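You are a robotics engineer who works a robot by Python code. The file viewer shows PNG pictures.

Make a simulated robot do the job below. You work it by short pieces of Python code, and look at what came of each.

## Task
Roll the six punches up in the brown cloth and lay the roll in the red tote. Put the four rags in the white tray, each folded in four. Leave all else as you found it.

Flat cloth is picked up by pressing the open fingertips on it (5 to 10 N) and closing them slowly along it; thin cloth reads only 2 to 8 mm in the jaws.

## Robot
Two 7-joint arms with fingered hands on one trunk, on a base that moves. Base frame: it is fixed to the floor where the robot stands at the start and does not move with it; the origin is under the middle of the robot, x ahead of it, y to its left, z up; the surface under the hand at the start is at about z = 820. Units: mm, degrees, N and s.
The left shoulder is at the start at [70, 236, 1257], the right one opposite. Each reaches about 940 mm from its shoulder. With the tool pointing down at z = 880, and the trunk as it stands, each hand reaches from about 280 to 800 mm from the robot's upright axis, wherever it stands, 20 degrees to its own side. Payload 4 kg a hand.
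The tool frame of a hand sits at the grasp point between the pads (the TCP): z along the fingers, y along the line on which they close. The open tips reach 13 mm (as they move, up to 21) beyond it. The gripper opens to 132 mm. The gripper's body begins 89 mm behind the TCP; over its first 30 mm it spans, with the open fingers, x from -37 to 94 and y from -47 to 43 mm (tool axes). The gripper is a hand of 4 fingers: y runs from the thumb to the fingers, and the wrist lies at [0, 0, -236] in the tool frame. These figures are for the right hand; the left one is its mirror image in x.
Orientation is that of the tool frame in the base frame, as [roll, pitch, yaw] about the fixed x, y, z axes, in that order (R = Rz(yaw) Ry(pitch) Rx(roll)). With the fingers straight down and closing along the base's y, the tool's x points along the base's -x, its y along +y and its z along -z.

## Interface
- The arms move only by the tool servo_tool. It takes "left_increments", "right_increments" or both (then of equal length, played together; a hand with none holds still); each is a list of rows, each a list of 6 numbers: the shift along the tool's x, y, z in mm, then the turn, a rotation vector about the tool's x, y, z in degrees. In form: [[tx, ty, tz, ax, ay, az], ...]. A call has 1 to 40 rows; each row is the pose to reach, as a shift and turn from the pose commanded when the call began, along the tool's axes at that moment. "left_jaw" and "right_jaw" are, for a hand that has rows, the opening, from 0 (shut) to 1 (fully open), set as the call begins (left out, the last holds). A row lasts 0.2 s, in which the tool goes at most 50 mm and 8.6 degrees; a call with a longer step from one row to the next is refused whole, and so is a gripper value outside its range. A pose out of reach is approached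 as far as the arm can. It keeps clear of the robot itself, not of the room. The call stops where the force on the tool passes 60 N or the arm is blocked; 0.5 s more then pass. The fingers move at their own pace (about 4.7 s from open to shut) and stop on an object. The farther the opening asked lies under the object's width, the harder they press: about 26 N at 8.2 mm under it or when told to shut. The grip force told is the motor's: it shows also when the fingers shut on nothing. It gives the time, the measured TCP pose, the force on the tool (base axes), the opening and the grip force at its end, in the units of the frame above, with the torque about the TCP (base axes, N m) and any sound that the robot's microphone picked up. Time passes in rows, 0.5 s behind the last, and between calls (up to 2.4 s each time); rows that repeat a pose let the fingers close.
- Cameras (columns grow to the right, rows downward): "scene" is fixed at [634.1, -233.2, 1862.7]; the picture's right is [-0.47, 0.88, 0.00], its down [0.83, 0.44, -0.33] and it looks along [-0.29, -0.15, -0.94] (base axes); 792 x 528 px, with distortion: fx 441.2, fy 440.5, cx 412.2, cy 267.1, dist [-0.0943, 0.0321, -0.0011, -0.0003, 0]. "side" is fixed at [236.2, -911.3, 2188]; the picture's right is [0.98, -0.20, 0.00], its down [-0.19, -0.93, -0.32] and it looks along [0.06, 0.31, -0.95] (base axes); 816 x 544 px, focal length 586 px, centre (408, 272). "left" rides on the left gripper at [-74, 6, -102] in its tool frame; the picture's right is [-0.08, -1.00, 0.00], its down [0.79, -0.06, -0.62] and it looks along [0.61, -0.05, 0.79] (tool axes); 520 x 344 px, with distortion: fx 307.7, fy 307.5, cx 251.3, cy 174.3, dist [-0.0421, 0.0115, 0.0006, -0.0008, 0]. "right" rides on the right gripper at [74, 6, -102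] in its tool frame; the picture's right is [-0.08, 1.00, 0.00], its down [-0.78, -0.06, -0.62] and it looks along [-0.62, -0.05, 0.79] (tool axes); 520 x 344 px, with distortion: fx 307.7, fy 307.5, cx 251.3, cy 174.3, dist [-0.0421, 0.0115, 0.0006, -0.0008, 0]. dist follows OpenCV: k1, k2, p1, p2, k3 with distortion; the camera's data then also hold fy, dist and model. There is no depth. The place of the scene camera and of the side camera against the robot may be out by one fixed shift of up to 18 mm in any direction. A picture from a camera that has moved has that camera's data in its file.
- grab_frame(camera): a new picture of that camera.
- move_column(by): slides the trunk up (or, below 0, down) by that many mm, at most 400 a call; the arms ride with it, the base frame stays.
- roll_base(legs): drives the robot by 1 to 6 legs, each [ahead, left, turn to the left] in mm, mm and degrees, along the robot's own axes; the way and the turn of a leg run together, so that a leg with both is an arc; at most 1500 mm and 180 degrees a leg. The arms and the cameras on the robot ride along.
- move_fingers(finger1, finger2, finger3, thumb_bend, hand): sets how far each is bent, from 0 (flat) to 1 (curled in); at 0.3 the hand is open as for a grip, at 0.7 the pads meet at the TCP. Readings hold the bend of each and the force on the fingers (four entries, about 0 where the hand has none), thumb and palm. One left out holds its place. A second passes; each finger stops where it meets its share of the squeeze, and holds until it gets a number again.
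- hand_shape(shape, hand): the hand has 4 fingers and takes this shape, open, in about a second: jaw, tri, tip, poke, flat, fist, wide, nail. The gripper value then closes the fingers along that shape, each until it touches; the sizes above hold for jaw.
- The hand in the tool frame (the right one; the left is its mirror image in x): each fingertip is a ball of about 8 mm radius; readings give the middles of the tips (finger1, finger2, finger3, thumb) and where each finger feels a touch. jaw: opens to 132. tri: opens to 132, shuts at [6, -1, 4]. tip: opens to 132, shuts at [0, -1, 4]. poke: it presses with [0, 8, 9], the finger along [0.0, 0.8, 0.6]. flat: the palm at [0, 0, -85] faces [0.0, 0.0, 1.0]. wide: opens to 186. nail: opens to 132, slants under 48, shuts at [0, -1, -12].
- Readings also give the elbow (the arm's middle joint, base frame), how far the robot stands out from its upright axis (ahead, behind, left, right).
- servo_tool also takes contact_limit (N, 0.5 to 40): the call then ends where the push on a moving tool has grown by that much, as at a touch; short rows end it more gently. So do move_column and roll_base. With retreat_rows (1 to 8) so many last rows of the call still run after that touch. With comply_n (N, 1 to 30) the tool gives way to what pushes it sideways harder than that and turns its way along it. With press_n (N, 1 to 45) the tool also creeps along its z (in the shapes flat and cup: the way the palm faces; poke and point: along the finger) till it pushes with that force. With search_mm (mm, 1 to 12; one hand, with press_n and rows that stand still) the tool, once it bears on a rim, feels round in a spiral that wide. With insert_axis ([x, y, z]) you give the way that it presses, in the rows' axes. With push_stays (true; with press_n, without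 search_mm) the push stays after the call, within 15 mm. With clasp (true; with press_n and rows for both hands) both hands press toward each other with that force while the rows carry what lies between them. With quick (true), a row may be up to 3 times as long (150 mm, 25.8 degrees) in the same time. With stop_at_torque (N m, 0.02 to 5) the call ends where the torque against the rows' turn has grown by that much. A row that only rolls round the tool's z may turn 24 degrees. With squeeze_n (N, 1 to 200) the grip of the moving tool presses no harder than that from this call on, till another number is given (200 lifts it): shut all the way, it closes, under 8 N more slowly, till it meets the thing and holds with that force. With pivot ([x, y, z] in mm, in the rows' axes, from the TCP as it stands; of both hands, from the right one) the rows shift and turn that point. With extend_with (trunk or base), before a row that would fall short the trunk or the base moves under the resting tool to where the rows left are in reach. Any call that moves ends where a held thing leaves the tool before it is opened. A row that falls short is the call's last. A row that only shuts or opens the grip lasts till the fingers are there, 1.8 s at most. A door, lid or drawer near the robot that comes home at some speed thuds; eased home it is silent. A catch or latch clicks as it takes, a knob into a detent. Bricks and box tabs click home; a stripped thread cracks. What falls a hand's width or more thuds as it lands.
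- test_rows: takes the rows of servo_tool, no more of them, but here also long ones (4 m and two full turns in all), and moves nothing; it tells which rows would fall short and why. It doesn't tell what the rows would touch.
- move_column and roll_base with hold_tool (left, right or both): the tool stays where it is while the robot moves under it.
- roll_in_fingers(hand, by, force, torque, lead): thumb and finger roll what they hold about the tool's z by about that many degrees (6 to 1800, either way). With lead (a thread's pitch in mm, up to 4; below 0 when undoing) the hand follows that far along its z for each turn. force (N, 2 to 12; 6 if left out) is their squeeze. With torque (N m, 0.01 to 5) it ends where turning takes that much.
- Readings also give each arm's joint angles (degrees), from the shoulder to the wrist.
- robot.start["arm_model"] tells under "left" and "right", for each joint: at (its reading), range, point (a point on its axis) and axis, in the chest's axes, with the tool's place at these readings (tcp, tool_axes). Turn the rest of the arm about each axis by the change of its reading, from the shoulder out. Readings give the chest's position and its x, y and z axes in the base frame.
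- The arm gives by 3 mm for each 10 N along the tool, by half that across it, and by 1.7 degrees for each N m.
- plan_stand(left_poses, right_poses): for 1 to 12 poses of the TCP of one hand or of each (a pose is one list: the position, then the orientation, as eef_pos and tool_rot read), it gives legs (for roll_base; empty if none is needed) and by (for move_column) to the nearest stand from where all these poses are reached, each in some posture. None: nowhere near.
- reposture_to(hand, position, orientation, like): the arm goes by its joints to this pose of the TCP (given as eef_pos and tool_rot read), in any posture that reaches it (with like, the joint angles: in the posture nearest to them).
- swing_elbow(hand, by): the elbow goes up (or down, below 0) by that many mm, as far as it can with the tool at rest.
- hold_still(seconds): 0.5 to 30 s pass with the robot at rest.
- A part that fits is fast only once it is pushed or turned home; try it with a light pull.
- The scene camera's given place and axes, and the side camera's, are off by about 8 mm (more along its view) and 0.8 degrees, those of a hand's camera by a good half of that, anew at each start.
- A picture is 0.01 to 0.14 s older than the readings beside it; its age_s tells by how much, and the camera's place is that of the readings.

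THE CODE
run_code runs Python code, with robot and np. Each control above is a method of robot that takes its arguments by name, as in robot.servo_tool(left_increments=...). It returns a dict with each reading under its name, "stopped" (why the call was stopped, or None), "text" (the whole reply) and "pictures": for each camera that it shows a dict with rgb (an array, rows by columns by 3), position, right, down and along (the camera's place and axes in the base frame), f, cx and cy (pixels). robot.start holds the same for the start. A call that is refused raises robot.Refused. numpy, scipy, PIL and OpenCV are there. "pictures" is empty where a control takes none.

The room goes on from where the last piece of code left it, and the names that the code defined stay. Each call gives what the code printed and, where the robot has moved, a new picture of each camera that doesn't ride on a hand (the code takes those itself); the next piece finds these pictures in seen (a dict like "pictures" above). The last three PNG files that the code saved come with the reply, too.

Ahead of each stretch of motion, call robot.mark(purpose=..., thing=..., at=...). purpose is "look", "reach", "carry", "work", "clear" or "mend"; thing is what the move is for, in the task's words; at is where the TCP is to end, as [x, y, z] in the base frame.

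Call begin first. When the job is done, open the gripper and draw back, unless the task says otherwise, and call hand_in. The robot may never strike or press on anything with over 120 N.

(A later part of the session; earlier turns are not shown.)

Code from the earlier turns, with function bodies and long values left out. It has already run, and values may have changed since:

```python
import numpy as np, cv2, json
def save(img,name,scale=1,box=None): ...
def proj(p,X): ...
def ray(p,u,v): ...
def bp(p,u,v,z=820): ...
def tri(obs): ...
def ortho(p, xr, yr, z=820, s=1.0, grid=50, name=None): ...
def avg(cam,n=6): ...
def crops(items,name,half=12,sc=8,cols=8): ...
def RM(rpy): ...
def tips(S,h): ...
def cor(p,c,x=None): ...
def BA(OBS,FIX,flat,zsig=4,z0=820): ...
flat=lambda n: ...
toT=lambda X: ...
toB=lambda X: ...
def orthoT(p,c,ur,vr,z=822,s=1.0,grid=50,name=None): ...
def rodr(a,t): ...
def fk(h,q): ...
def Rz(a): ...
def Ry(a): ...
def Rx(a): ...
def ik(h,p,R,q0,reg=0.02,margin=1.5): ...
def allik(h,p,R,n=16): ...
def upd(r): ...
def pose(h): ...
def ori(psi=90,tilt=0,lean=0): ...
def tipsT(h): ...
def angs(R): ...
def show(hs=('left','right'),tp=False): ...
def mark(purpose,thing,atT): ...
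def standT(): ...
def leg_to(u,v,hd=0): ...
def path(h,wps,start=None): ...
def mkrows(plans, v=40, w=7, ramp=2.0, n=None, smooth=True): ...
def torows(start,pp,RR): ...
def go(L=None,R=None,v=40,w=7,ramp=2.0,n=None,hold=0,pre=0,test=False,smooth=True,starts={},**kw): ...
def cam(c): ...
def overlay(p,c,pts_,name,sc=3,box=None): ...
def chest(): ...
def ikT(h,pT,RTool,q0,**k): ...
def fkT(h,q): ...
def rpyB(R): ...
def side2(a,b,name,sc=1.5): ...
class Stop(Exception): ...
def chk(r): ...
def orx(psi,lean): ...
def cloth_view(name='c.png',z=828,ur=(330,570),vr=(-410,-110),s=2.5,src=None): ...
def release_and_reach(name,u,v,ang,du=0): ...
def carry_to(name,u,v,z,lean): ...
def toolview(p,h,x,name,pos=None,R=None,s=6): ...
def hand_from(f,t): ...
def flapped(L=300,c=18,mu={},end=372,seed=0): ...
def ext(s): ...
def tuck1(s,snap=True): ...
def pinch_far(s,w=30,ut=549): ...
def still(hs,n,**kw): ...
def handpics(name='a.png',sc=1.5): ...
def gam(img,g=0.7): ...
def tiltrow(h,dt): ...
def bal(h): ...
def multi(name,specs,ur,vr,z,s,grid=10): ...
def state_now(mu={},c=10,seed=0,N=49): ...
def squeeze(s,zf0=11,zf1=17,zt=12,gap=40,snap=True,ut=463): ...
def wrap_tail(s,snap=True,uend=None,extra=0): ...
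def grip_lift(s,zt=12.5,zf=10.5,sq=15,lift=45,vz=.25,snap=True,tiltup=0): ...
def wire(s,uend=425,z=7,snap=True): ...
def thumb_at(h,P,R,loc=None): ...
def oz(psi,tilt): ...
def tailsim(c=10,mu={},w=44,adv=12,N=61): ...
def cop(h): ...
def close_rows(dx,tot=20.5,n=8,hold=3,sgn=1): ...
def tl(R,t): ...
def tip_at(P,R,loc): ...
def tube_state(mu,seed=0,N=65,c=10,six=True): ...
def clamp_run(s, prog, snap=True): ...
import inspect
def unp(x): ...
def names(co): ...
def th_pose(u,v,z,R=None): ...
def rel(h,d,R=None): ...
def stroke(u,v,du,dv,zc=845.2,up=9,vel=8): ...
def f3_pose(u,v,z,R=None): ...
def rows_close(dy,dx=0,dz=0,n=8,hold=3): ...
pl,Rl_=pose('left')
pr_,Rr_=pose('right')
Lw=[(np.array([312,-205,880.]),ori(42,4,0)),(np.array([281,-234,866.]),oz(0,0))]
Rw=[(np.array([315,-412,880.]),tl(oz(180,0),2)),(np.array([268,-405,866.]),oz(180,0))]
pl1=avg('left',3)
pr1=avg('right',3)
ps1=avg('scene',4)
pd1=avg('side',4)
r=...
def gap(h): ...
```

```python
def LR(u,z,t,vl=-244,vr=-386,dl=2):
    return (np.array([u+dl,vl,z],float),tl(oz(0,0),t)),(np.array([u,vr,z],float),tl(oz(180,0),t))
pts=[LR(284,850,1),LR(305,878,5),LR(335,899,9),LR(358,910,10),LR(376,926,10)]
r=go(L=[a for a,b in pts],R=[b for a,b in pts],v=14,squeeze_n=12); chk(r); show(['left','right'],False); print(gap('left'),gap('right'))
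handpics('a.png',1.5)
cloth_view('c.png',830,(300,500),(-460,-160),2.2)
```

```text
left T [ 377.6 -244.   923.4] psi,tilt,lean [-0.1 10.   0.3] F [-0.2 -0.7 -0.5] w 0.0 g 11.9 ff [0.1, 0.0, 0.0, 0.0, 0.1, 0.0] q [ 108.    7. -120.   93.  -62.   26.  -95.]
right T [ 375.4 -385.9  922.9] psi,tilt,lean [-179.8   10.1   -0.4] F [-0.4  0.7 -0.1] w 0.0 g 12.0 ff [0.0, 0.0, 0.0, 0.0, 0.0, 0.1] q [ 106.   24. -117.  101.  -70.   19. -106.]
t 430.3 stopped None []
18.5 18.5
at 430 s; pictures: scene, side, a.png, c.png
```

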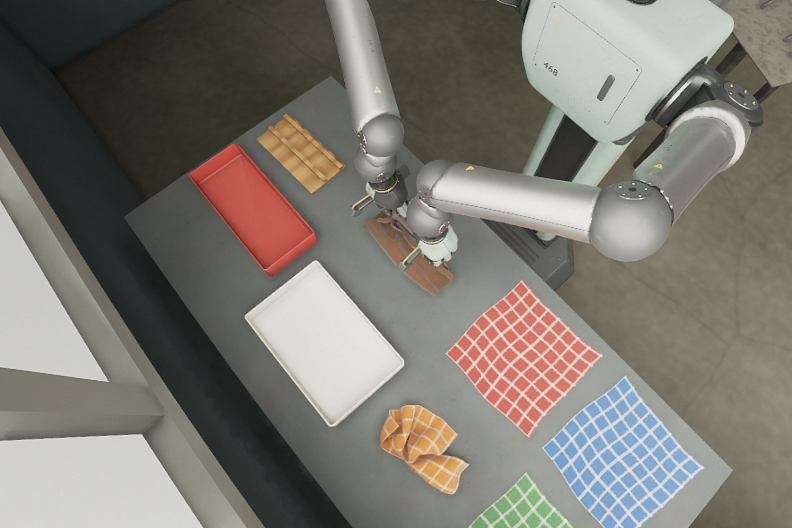

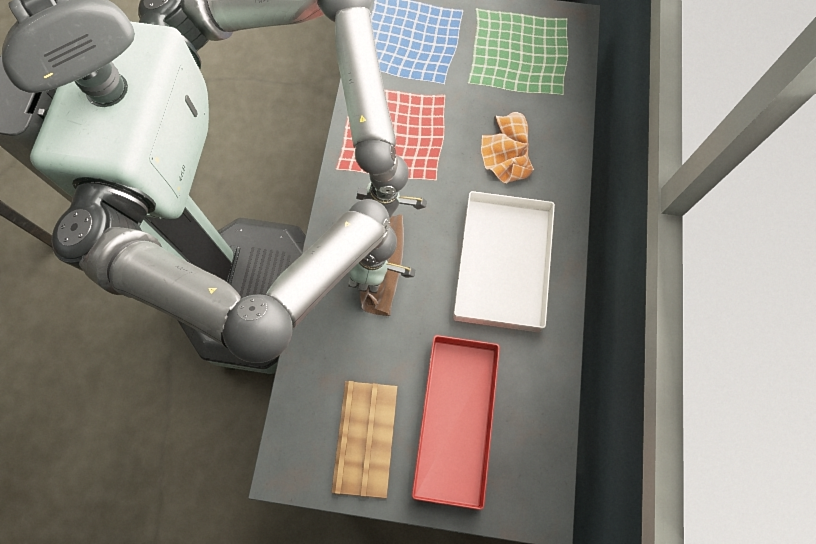

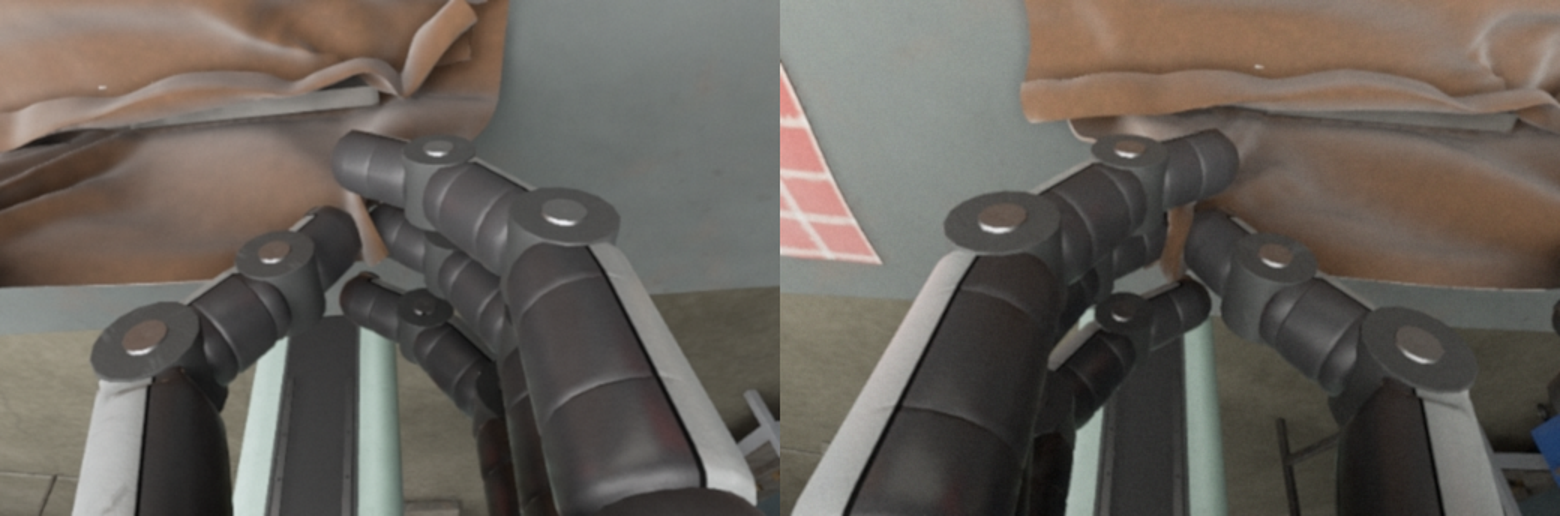

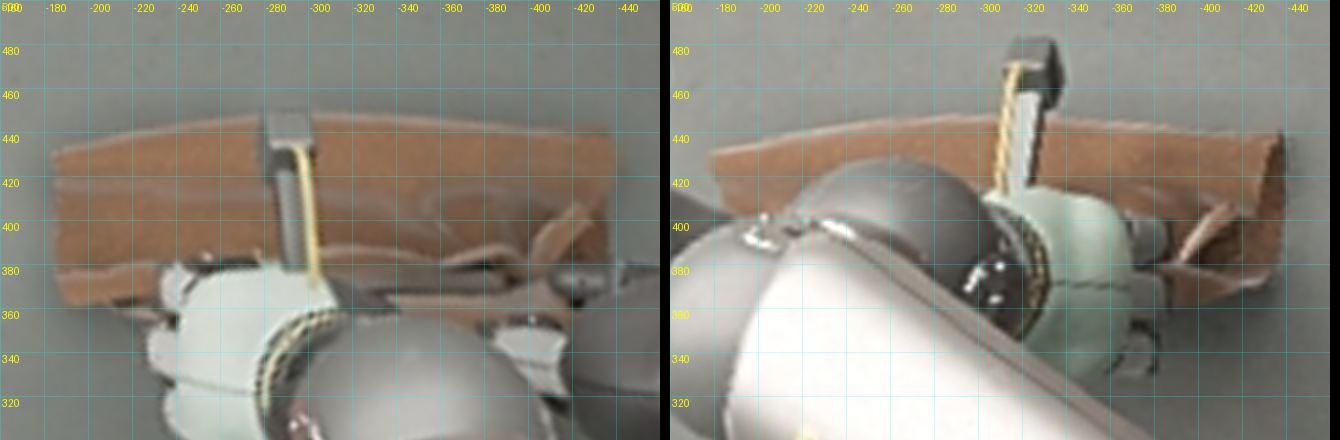

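```python
pl1=avg('left',6); pr1=avg('right',6)
save(gam(pr1['rgb'],0.7),'a.png',4.5,(0,0,350,150))
save(gam(pl1['rgb'],0.7),'b.png',4.2,(150,0,520,150))
multi('m.png',[(pl1,'left'),(pr1,'right')],(330,440),(-450,-170),838,4.5,10)
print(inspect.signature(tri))
```

```text
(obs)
at 430 s; pictures: a.png, b.png, m.png
```

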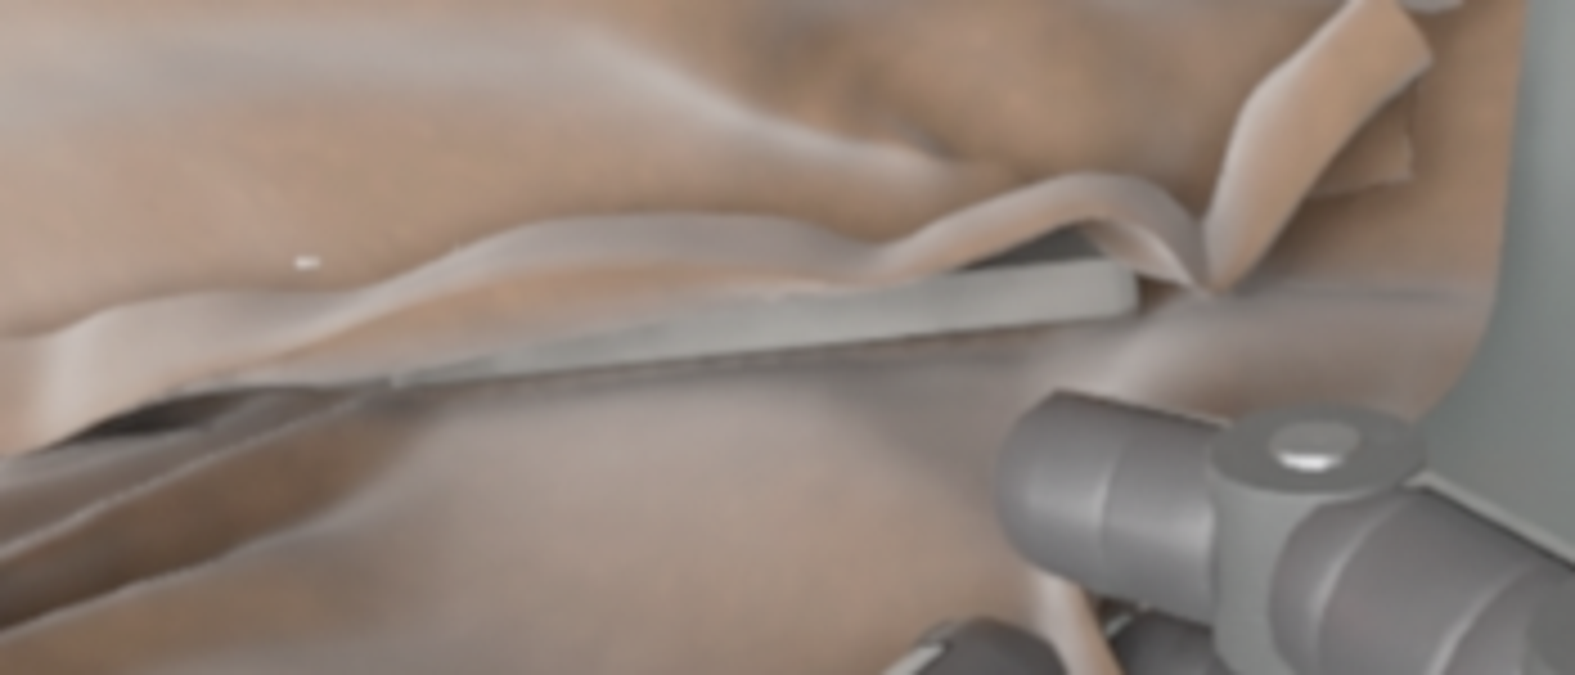

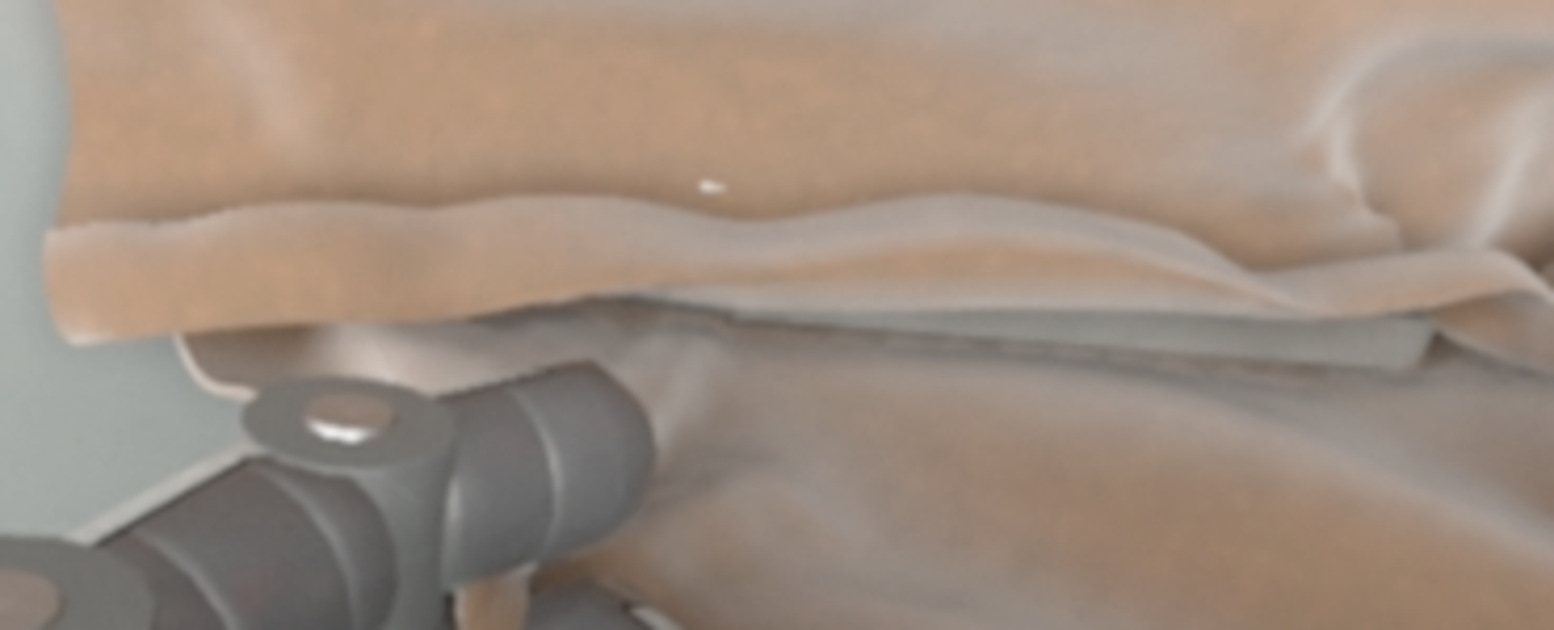

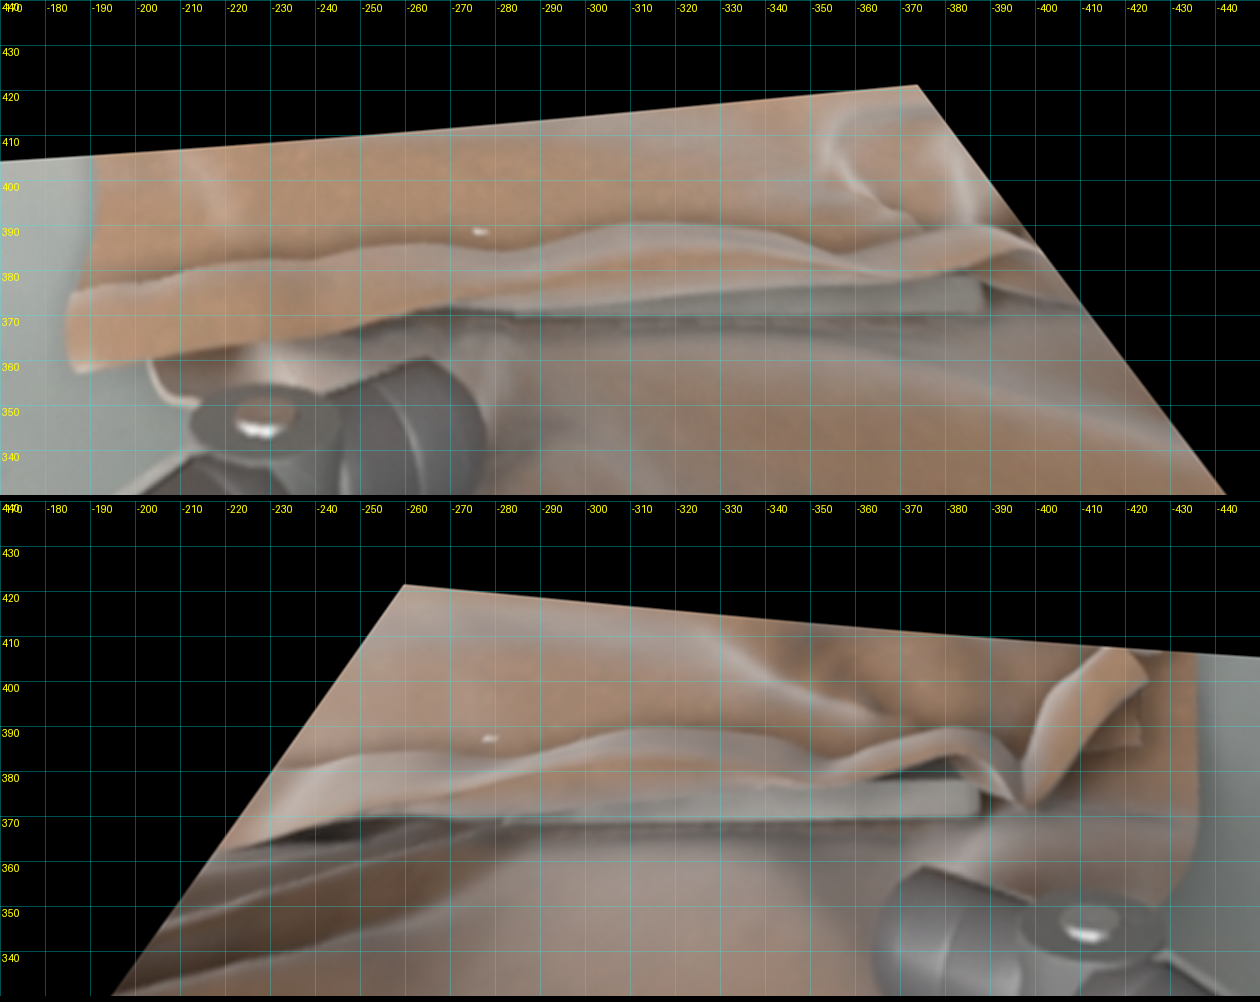

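```python
pts=[LR(385,936,10),LR(394,946,10)]
mark('work','brown cloth',pts[-1][1][0])
r=go(L=[a for a,b in pts],R=[b for a,b in pts],v=6); chk(r); show(['left','right'],False); print(gap('left'),gap('right'))
pl1=avg('left',4); pr1=avg('right',4)
multi('m.png',[(pl1,'left'),(pr1,'right')],(350,450),(-450,-170),842,4.5,10)
cloth_view('c.png',830,(320,500),(-460,-160),2.2)
```

```text
left T [ 396.7 -243.9  945.1] psi,tilt,lean [-0.1 10.   0.3] F [-0.2 -0.6 -0.5] w 0.0 g 11.5 ff [0.0, 0.0, 0.1, 0.1, 0.0, 0.1] q [ 110.    6. -121.   89.  -64.   30.  -98.]
right T [ 394.  -385.9  945.9] psi,tilt,lean [-179.8    9.8   -0. ] F [-0.6  0.8 -0.7] w 0.0 g 11.6 ff [0.0, 0.0, 0.0, 0.1, 0.0, 0.0] q [ 108.   24. -116.   98.  -72.   22. -109.]
t 432.2 stopped None []
18.5 17.6
at 432 s; pictures: scene, side, m.png, c.png
```

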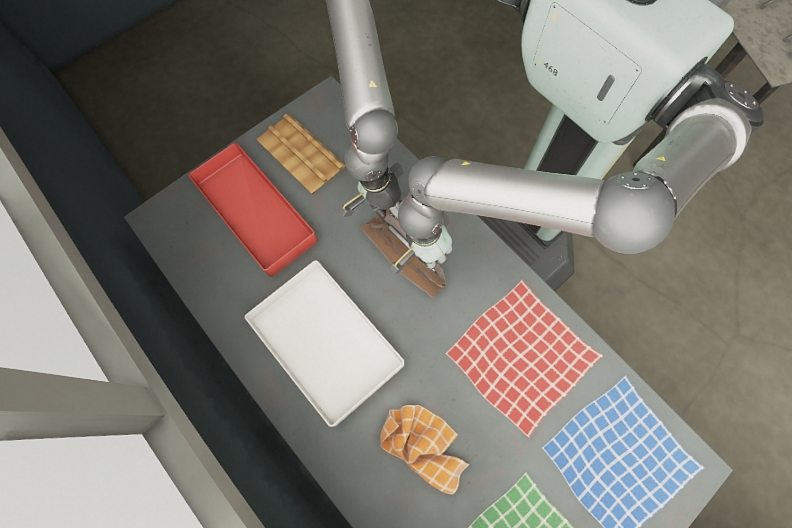

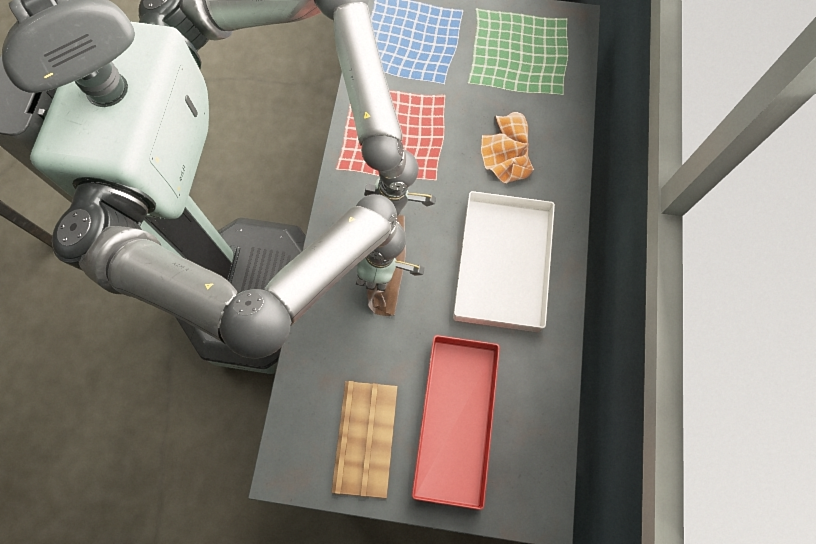

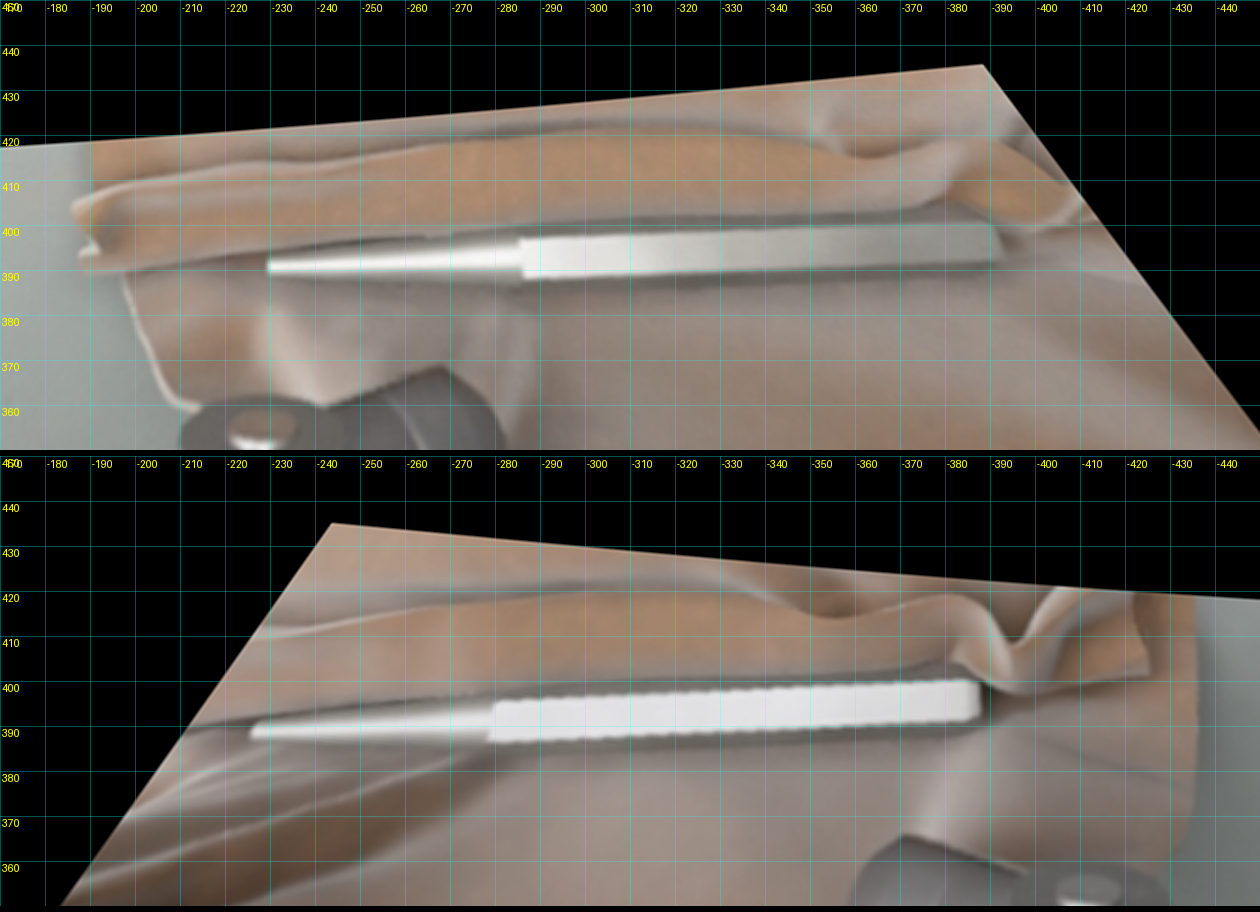

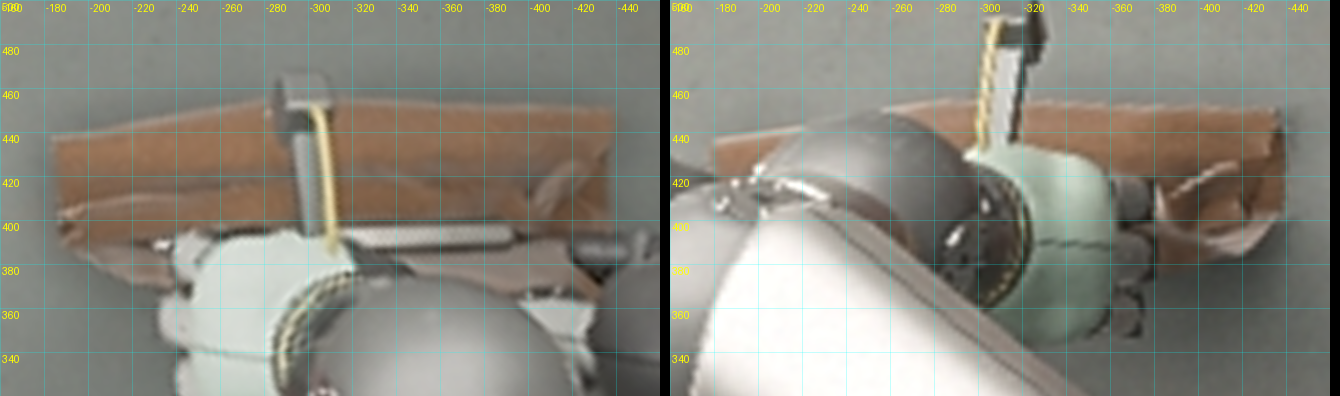

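```python
pts=[LR(368,932,10),LR(335,906,8),LR(303,875,4),LR(283,846,1),LR(280,837,0)]
mark('mend','brown cloth',pts[-1][1][0])
r=go(L=[a for a,b in pts],R=[b for a,b in pts],v=14); chk(r); show(['left','right'],False); print(gap('left'),gap('right'))
ps1=avg('scene',6); pd1=avg('side',6)
multi('m.png',[(ps1,'scene'),(pd1,'side')],(330,480),(-460,-160),840,3.4,10)
handpics('a.png',1.5);
```

```text
left T [ 281.5 -244.2  837.7] psi,tilt,lean [-0.1  0.2 -0.2] F [-0.1 -0.4  0.4] w 0.0 g 12.5 ff [0.0, 0.0, 0.0, 0.0, 0.0, 0.0] q [ 100.    7. -123.  114.  -57.   -3.  -76.]
right T [ 279.7 -385.4  837.9] psi,tilt,lean [180.    0.3   0.1] F [-0.   0.3  0.7] w 0.0 g 12.5 ff [0.0, 0.0, 0.1, 0.1, 0.0, 0.0] q [  97.   28. -121.  123.  -63.  -10.  -89.]
t 435.4 stopped None []
18.0 17.6
at 435 s; pictures: scene, side, m.png, a.png
```

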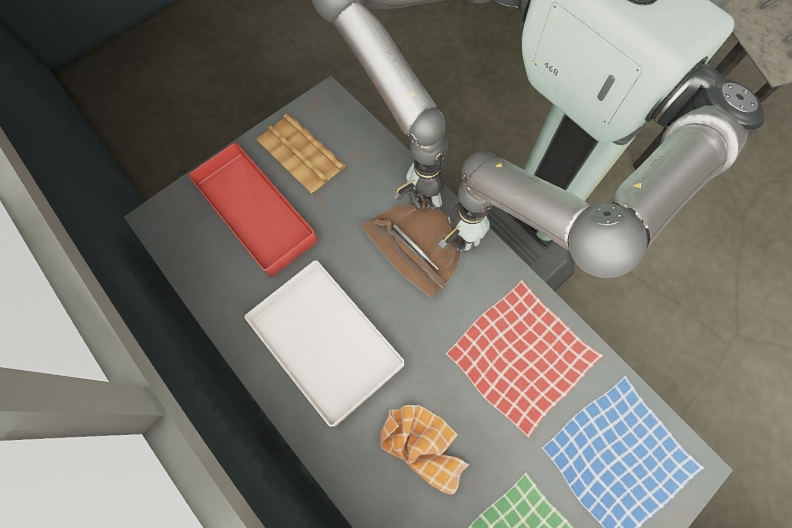

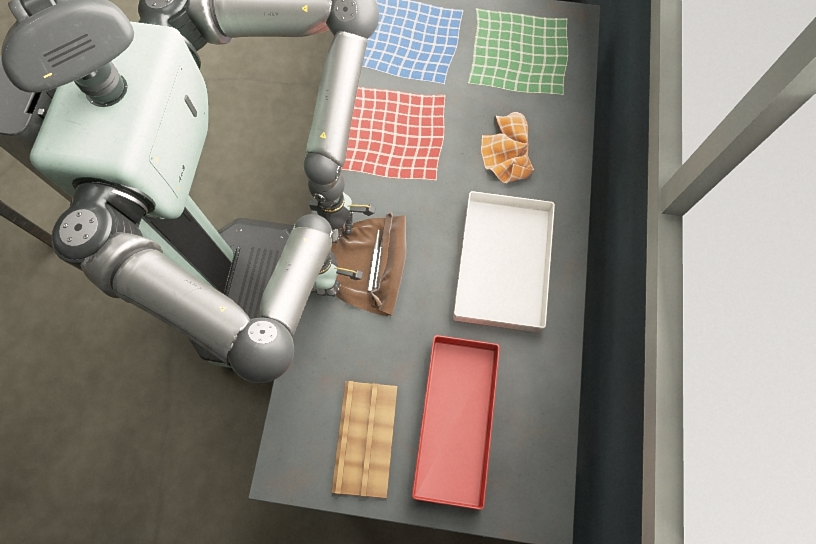

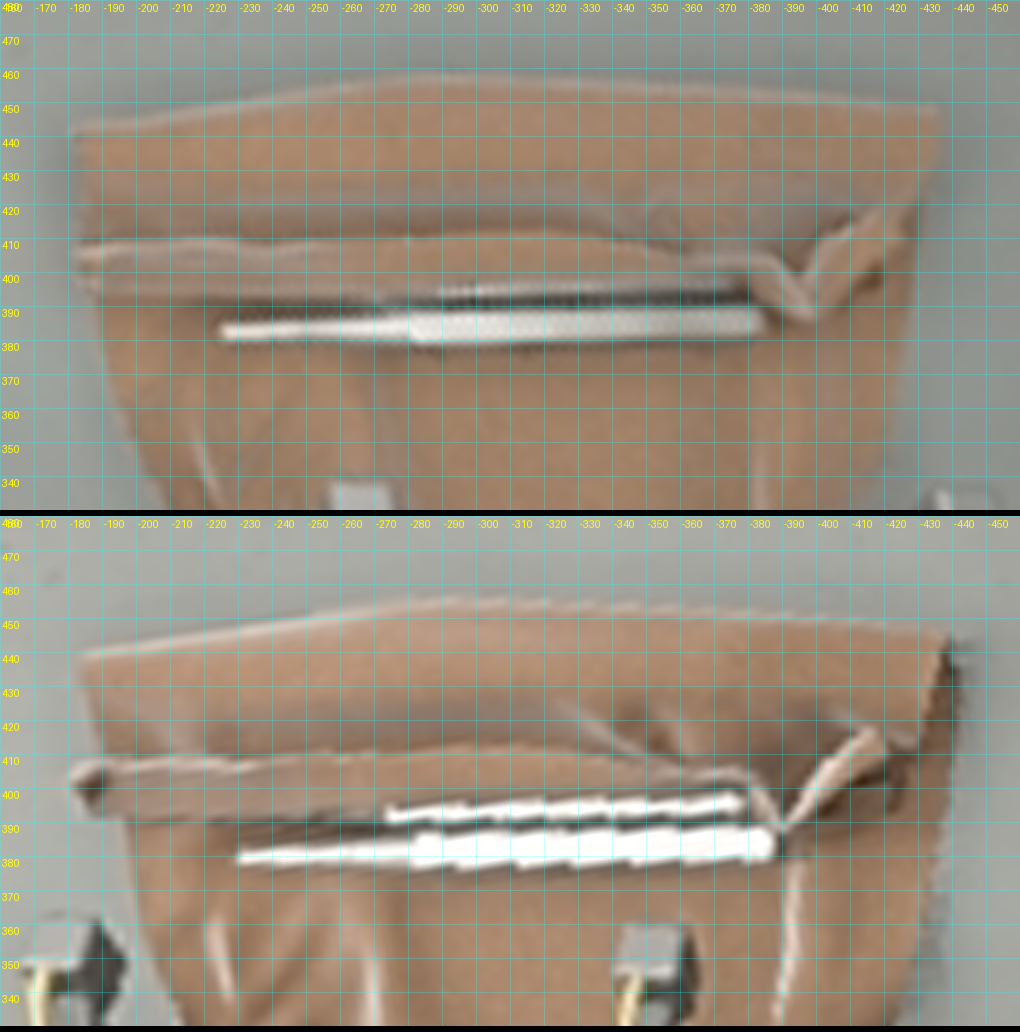

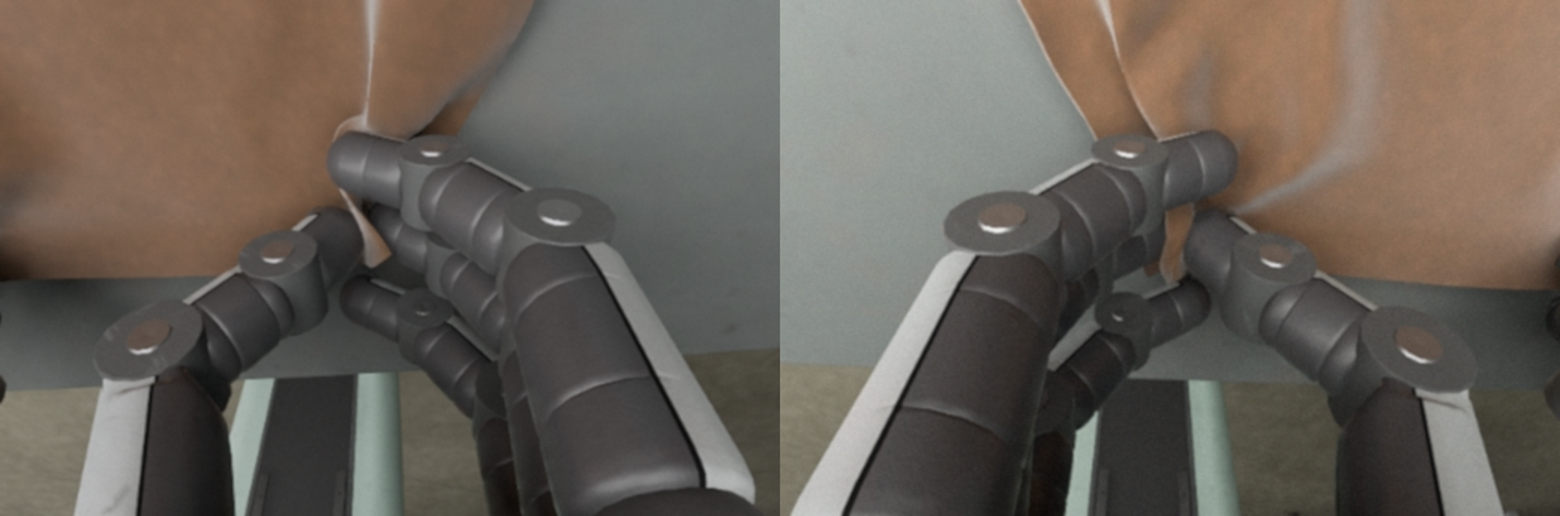

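```python
mark('mend','brown cloth',np.array([419,-386,852.]))
r=go(L=[(np.array([283,-238,835.]),oz(0,0)),(np.array([283,-228,835.]),oz(0,0))],R=[(np.array([280,-391,836.5]),oz(180,0)),(np.array([280,-401,836.5]),oz(180,0))],n=8,left_jaw=0.32,right_jaw=0.32,squeeze_n=9); print(r['stopped']); show(['left','right'],False)
Rl_=oz(0,-7); Rr_=oz(180,-7)
Lw=[(np.array([290,-228,858.]),oz(0,0)),(np.array([360,-230,882.]),oz(0,-3)),(np.array([416,-232,876.]),Rl_)]
Rw=[(np.array([287,-401,858.]),oz(180,0)),(np.array([360,-392,882.]),oz(180,-3)),(np.array([418,-386,876.]),Rr_)]
r=go(L=Lw,R=Rw,v=22); chk(r); show(['left','right'],True)
pl1=avg('left',3); pr1=avg('right',3)
multi('m.png',[(pl1,'left'),(pr1,'right')],(350,470),(-450,-170),845,4.2,10)
handpics('a.png',1.5);
```

```text
None
left T [ 282.8 -228.5  834.7] psi,tilt,lean [ 0.2 -0.1 -0.1] F [-0.1 -0.5  0. ] w 41.5 g 0.1 ff [0.0, 0.0, 0.1, 0.1, 0.0, 0.0] q [ 100.    9. -124.  115.  -56.   -4.  -77.]
right T [ 280.2 -401.4  836.1] psi,tilt,lean [179.9  -0.3   0.2] F [-0.1  0.3  0.4] w 42.2 g 0.0 ff [0.1, 0.1, 0.1, 0.1, 0.1, 0.1] q [  97.   31. -123.  124.  -62.  -11.  -91.]
t 438.4 stopped None []
left T [ 416.  -231.7  876.5] psi,tilt,lean [-0.2  0.  -6.7] F [-0.1 -0.4  0.2] w 41.5 g 0.1 ff [0.0, 0.1, 0.0, 0.0, 0.0, 0.0] q [ 104.   14. -123.   96.  -52.   11.  -97.]
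   tips [[-23.2, 28.1, 5.3], [0.3, 29.1, 4.7], [23.3, 28.8, 6.4], [-0.2, -30.8, 3.7]] bend [0.58, 0.57, 0.57, 0.57] T [[439.3, -204.5, 868.0], [415.8, -203.3, 868.4], [392.8, -203.8, 866.8], [416.1, -262.7, 876.4]]
right T [ 417.8 -385.9  875.3] psi,tilt,lean [180.    0.2   6.7] F [0.  0.2 0.3] w 42.2 g 0.1 ff [0.0, 0.1, 0.1, 0.0, 0.0, 0.0] q [ 101.   30. -119.  101.  -59.    7. -110.]
   tips [[22.7, 29.4, 4.8], [-0.4, 29.2, 5.5], [-21.8, 28.6, 4.7], [-0.5, -30.9, 3.2]] bend [0.57, 0.57, 0.57, 0.57] T [[440.5, -414.5, 867.0], [417.4, -414.2, 866.4], [396.0, -413.7, 867.4], [417.3, -354.8, 875.7]]
t 440.8 stopped None []
at 441 s; pictures: scene, side, m.png, a.png
```

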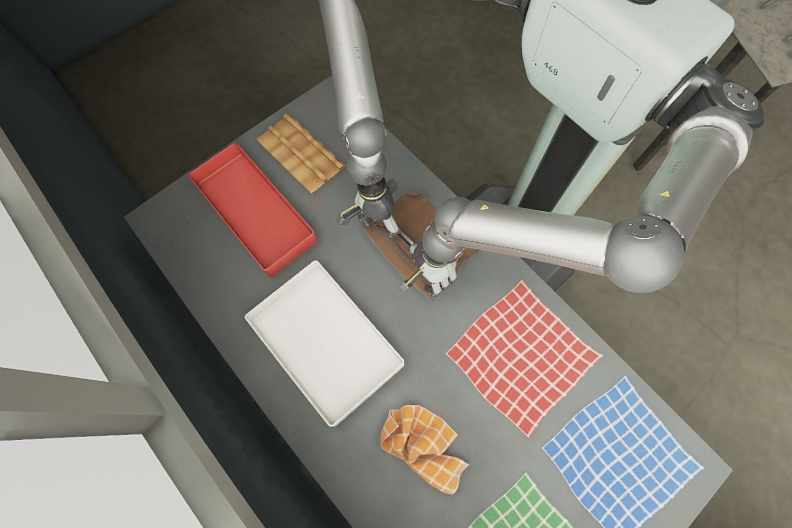

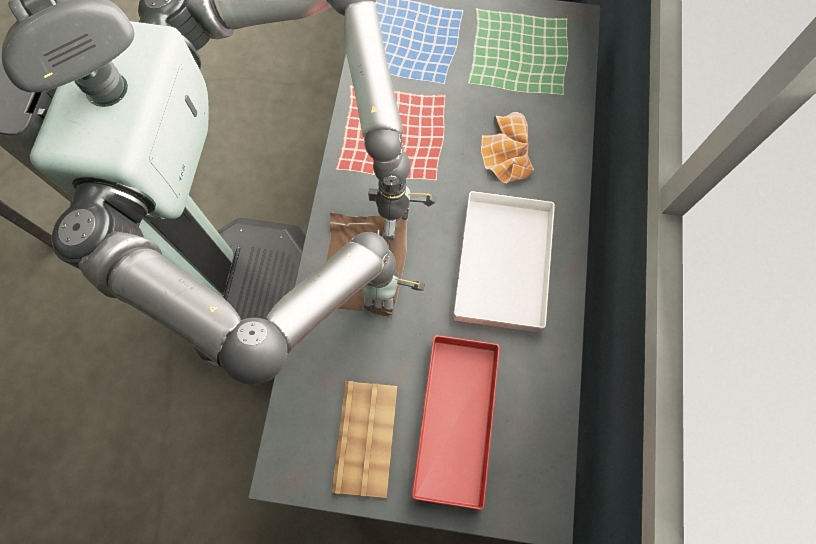

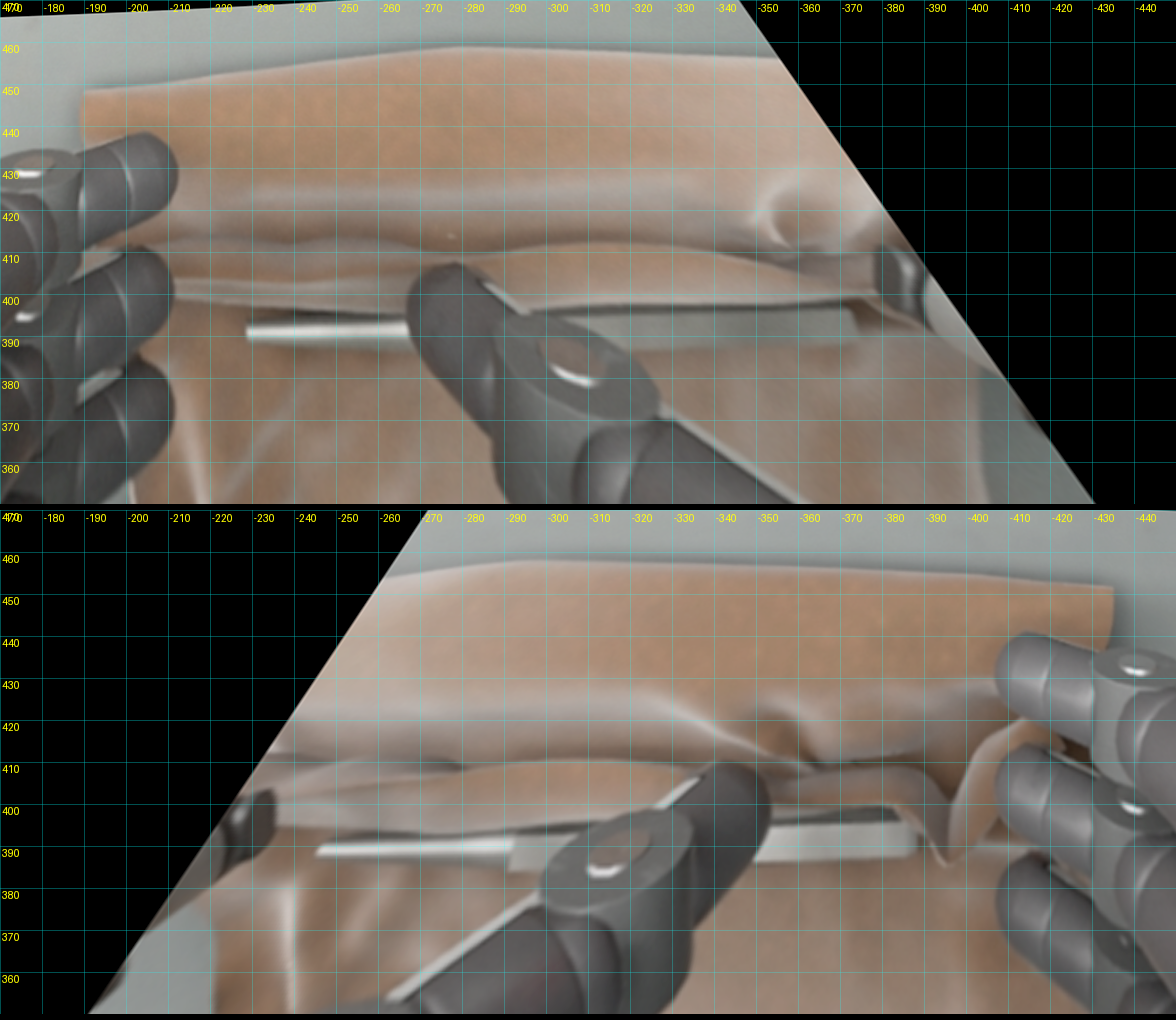

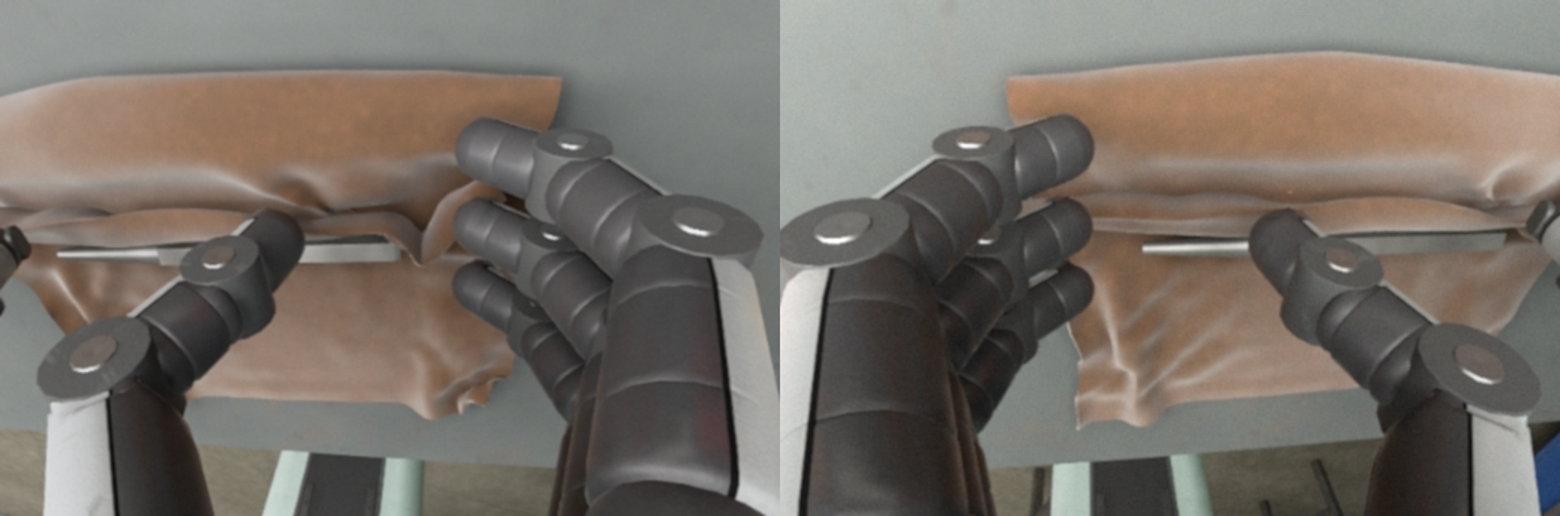

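```python
mark('mend','brown cloth',np.array([356,-386,846.]))
def LR2(u,z,t=-7,dl=-2): return (np.array([u-1,-232,z+dl],float),oz(0,t)),(np.array([u,-386,z],float),oz(180,t))
pts=[LR2(421,856),LR2(415,850),LR2(400,848.5),LR2(376,847),LR2(358,844)]
r=go(L=[a for a,b in pts],R=[b for a,b in pts],v=9,contact_limit=4); print(r['stopped']); show(['left','right'],True)
ps1=avg('scene',4); pd1=avg('side',4)
multi('m.png',[(ps1,'scene'),(pd1,'side')],(320,480),(-460,-160),838,3.4,10)
handpics('a.png',1.5);
```

```text
None
left T [ 357.2 -232.8  841.7] psi,tilt,lean [-0.1  0.  -7.4] F [ 0.4 -0.3  0.3] w 41.5 g 0.0 ff [0.1, 0.0, 0.0, 0.0, 0.0, 0.0] q [ 100.   16. -124.  106.  -50.    1.  -92.]
   tips [[-23.2, 28.1, 5.3], [0.3, 29.1, 4.7], [23.3, 28.8, 6.4], [-0.2, -30.8, 3.7]] bend [0.58, 0.57, 0.57, 0.57] T [[380.4, -205.6, 832.8], [356.9, -204.5, 833.3], [333.9, -205.0, 831.6], [357.3, -263.8, 842.0]]
right T [ 358.4 -385.7  843.9] psi,tilt,lean [-180.    -0.1    7.1] F [0.1 0.  0.4] w 42.2 g 0.1 ff [0.0, 0.1, 0.0, 0.0, 0.0, 0.0] q [  97.   33. -120.  111.  -57.   -2. -105.]
   tips [[22.7, 29.4, 4.8], [-0.4, 29.2, 5.5], [-21.8, 28.6, 4.7], [-0.5, -30.9, 3.2]] bend [0.57, 0.57, 0.57, 0.57] T [[381.2, -414.3, 835.5], [358.1, -414.0, 834.8], [336.7, -413.5, 835.7], [357.9, -354.6, 844.5]]
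t 444.9 stopped None []
at 445 s; pictures: scene, side, m.png, a.png
```

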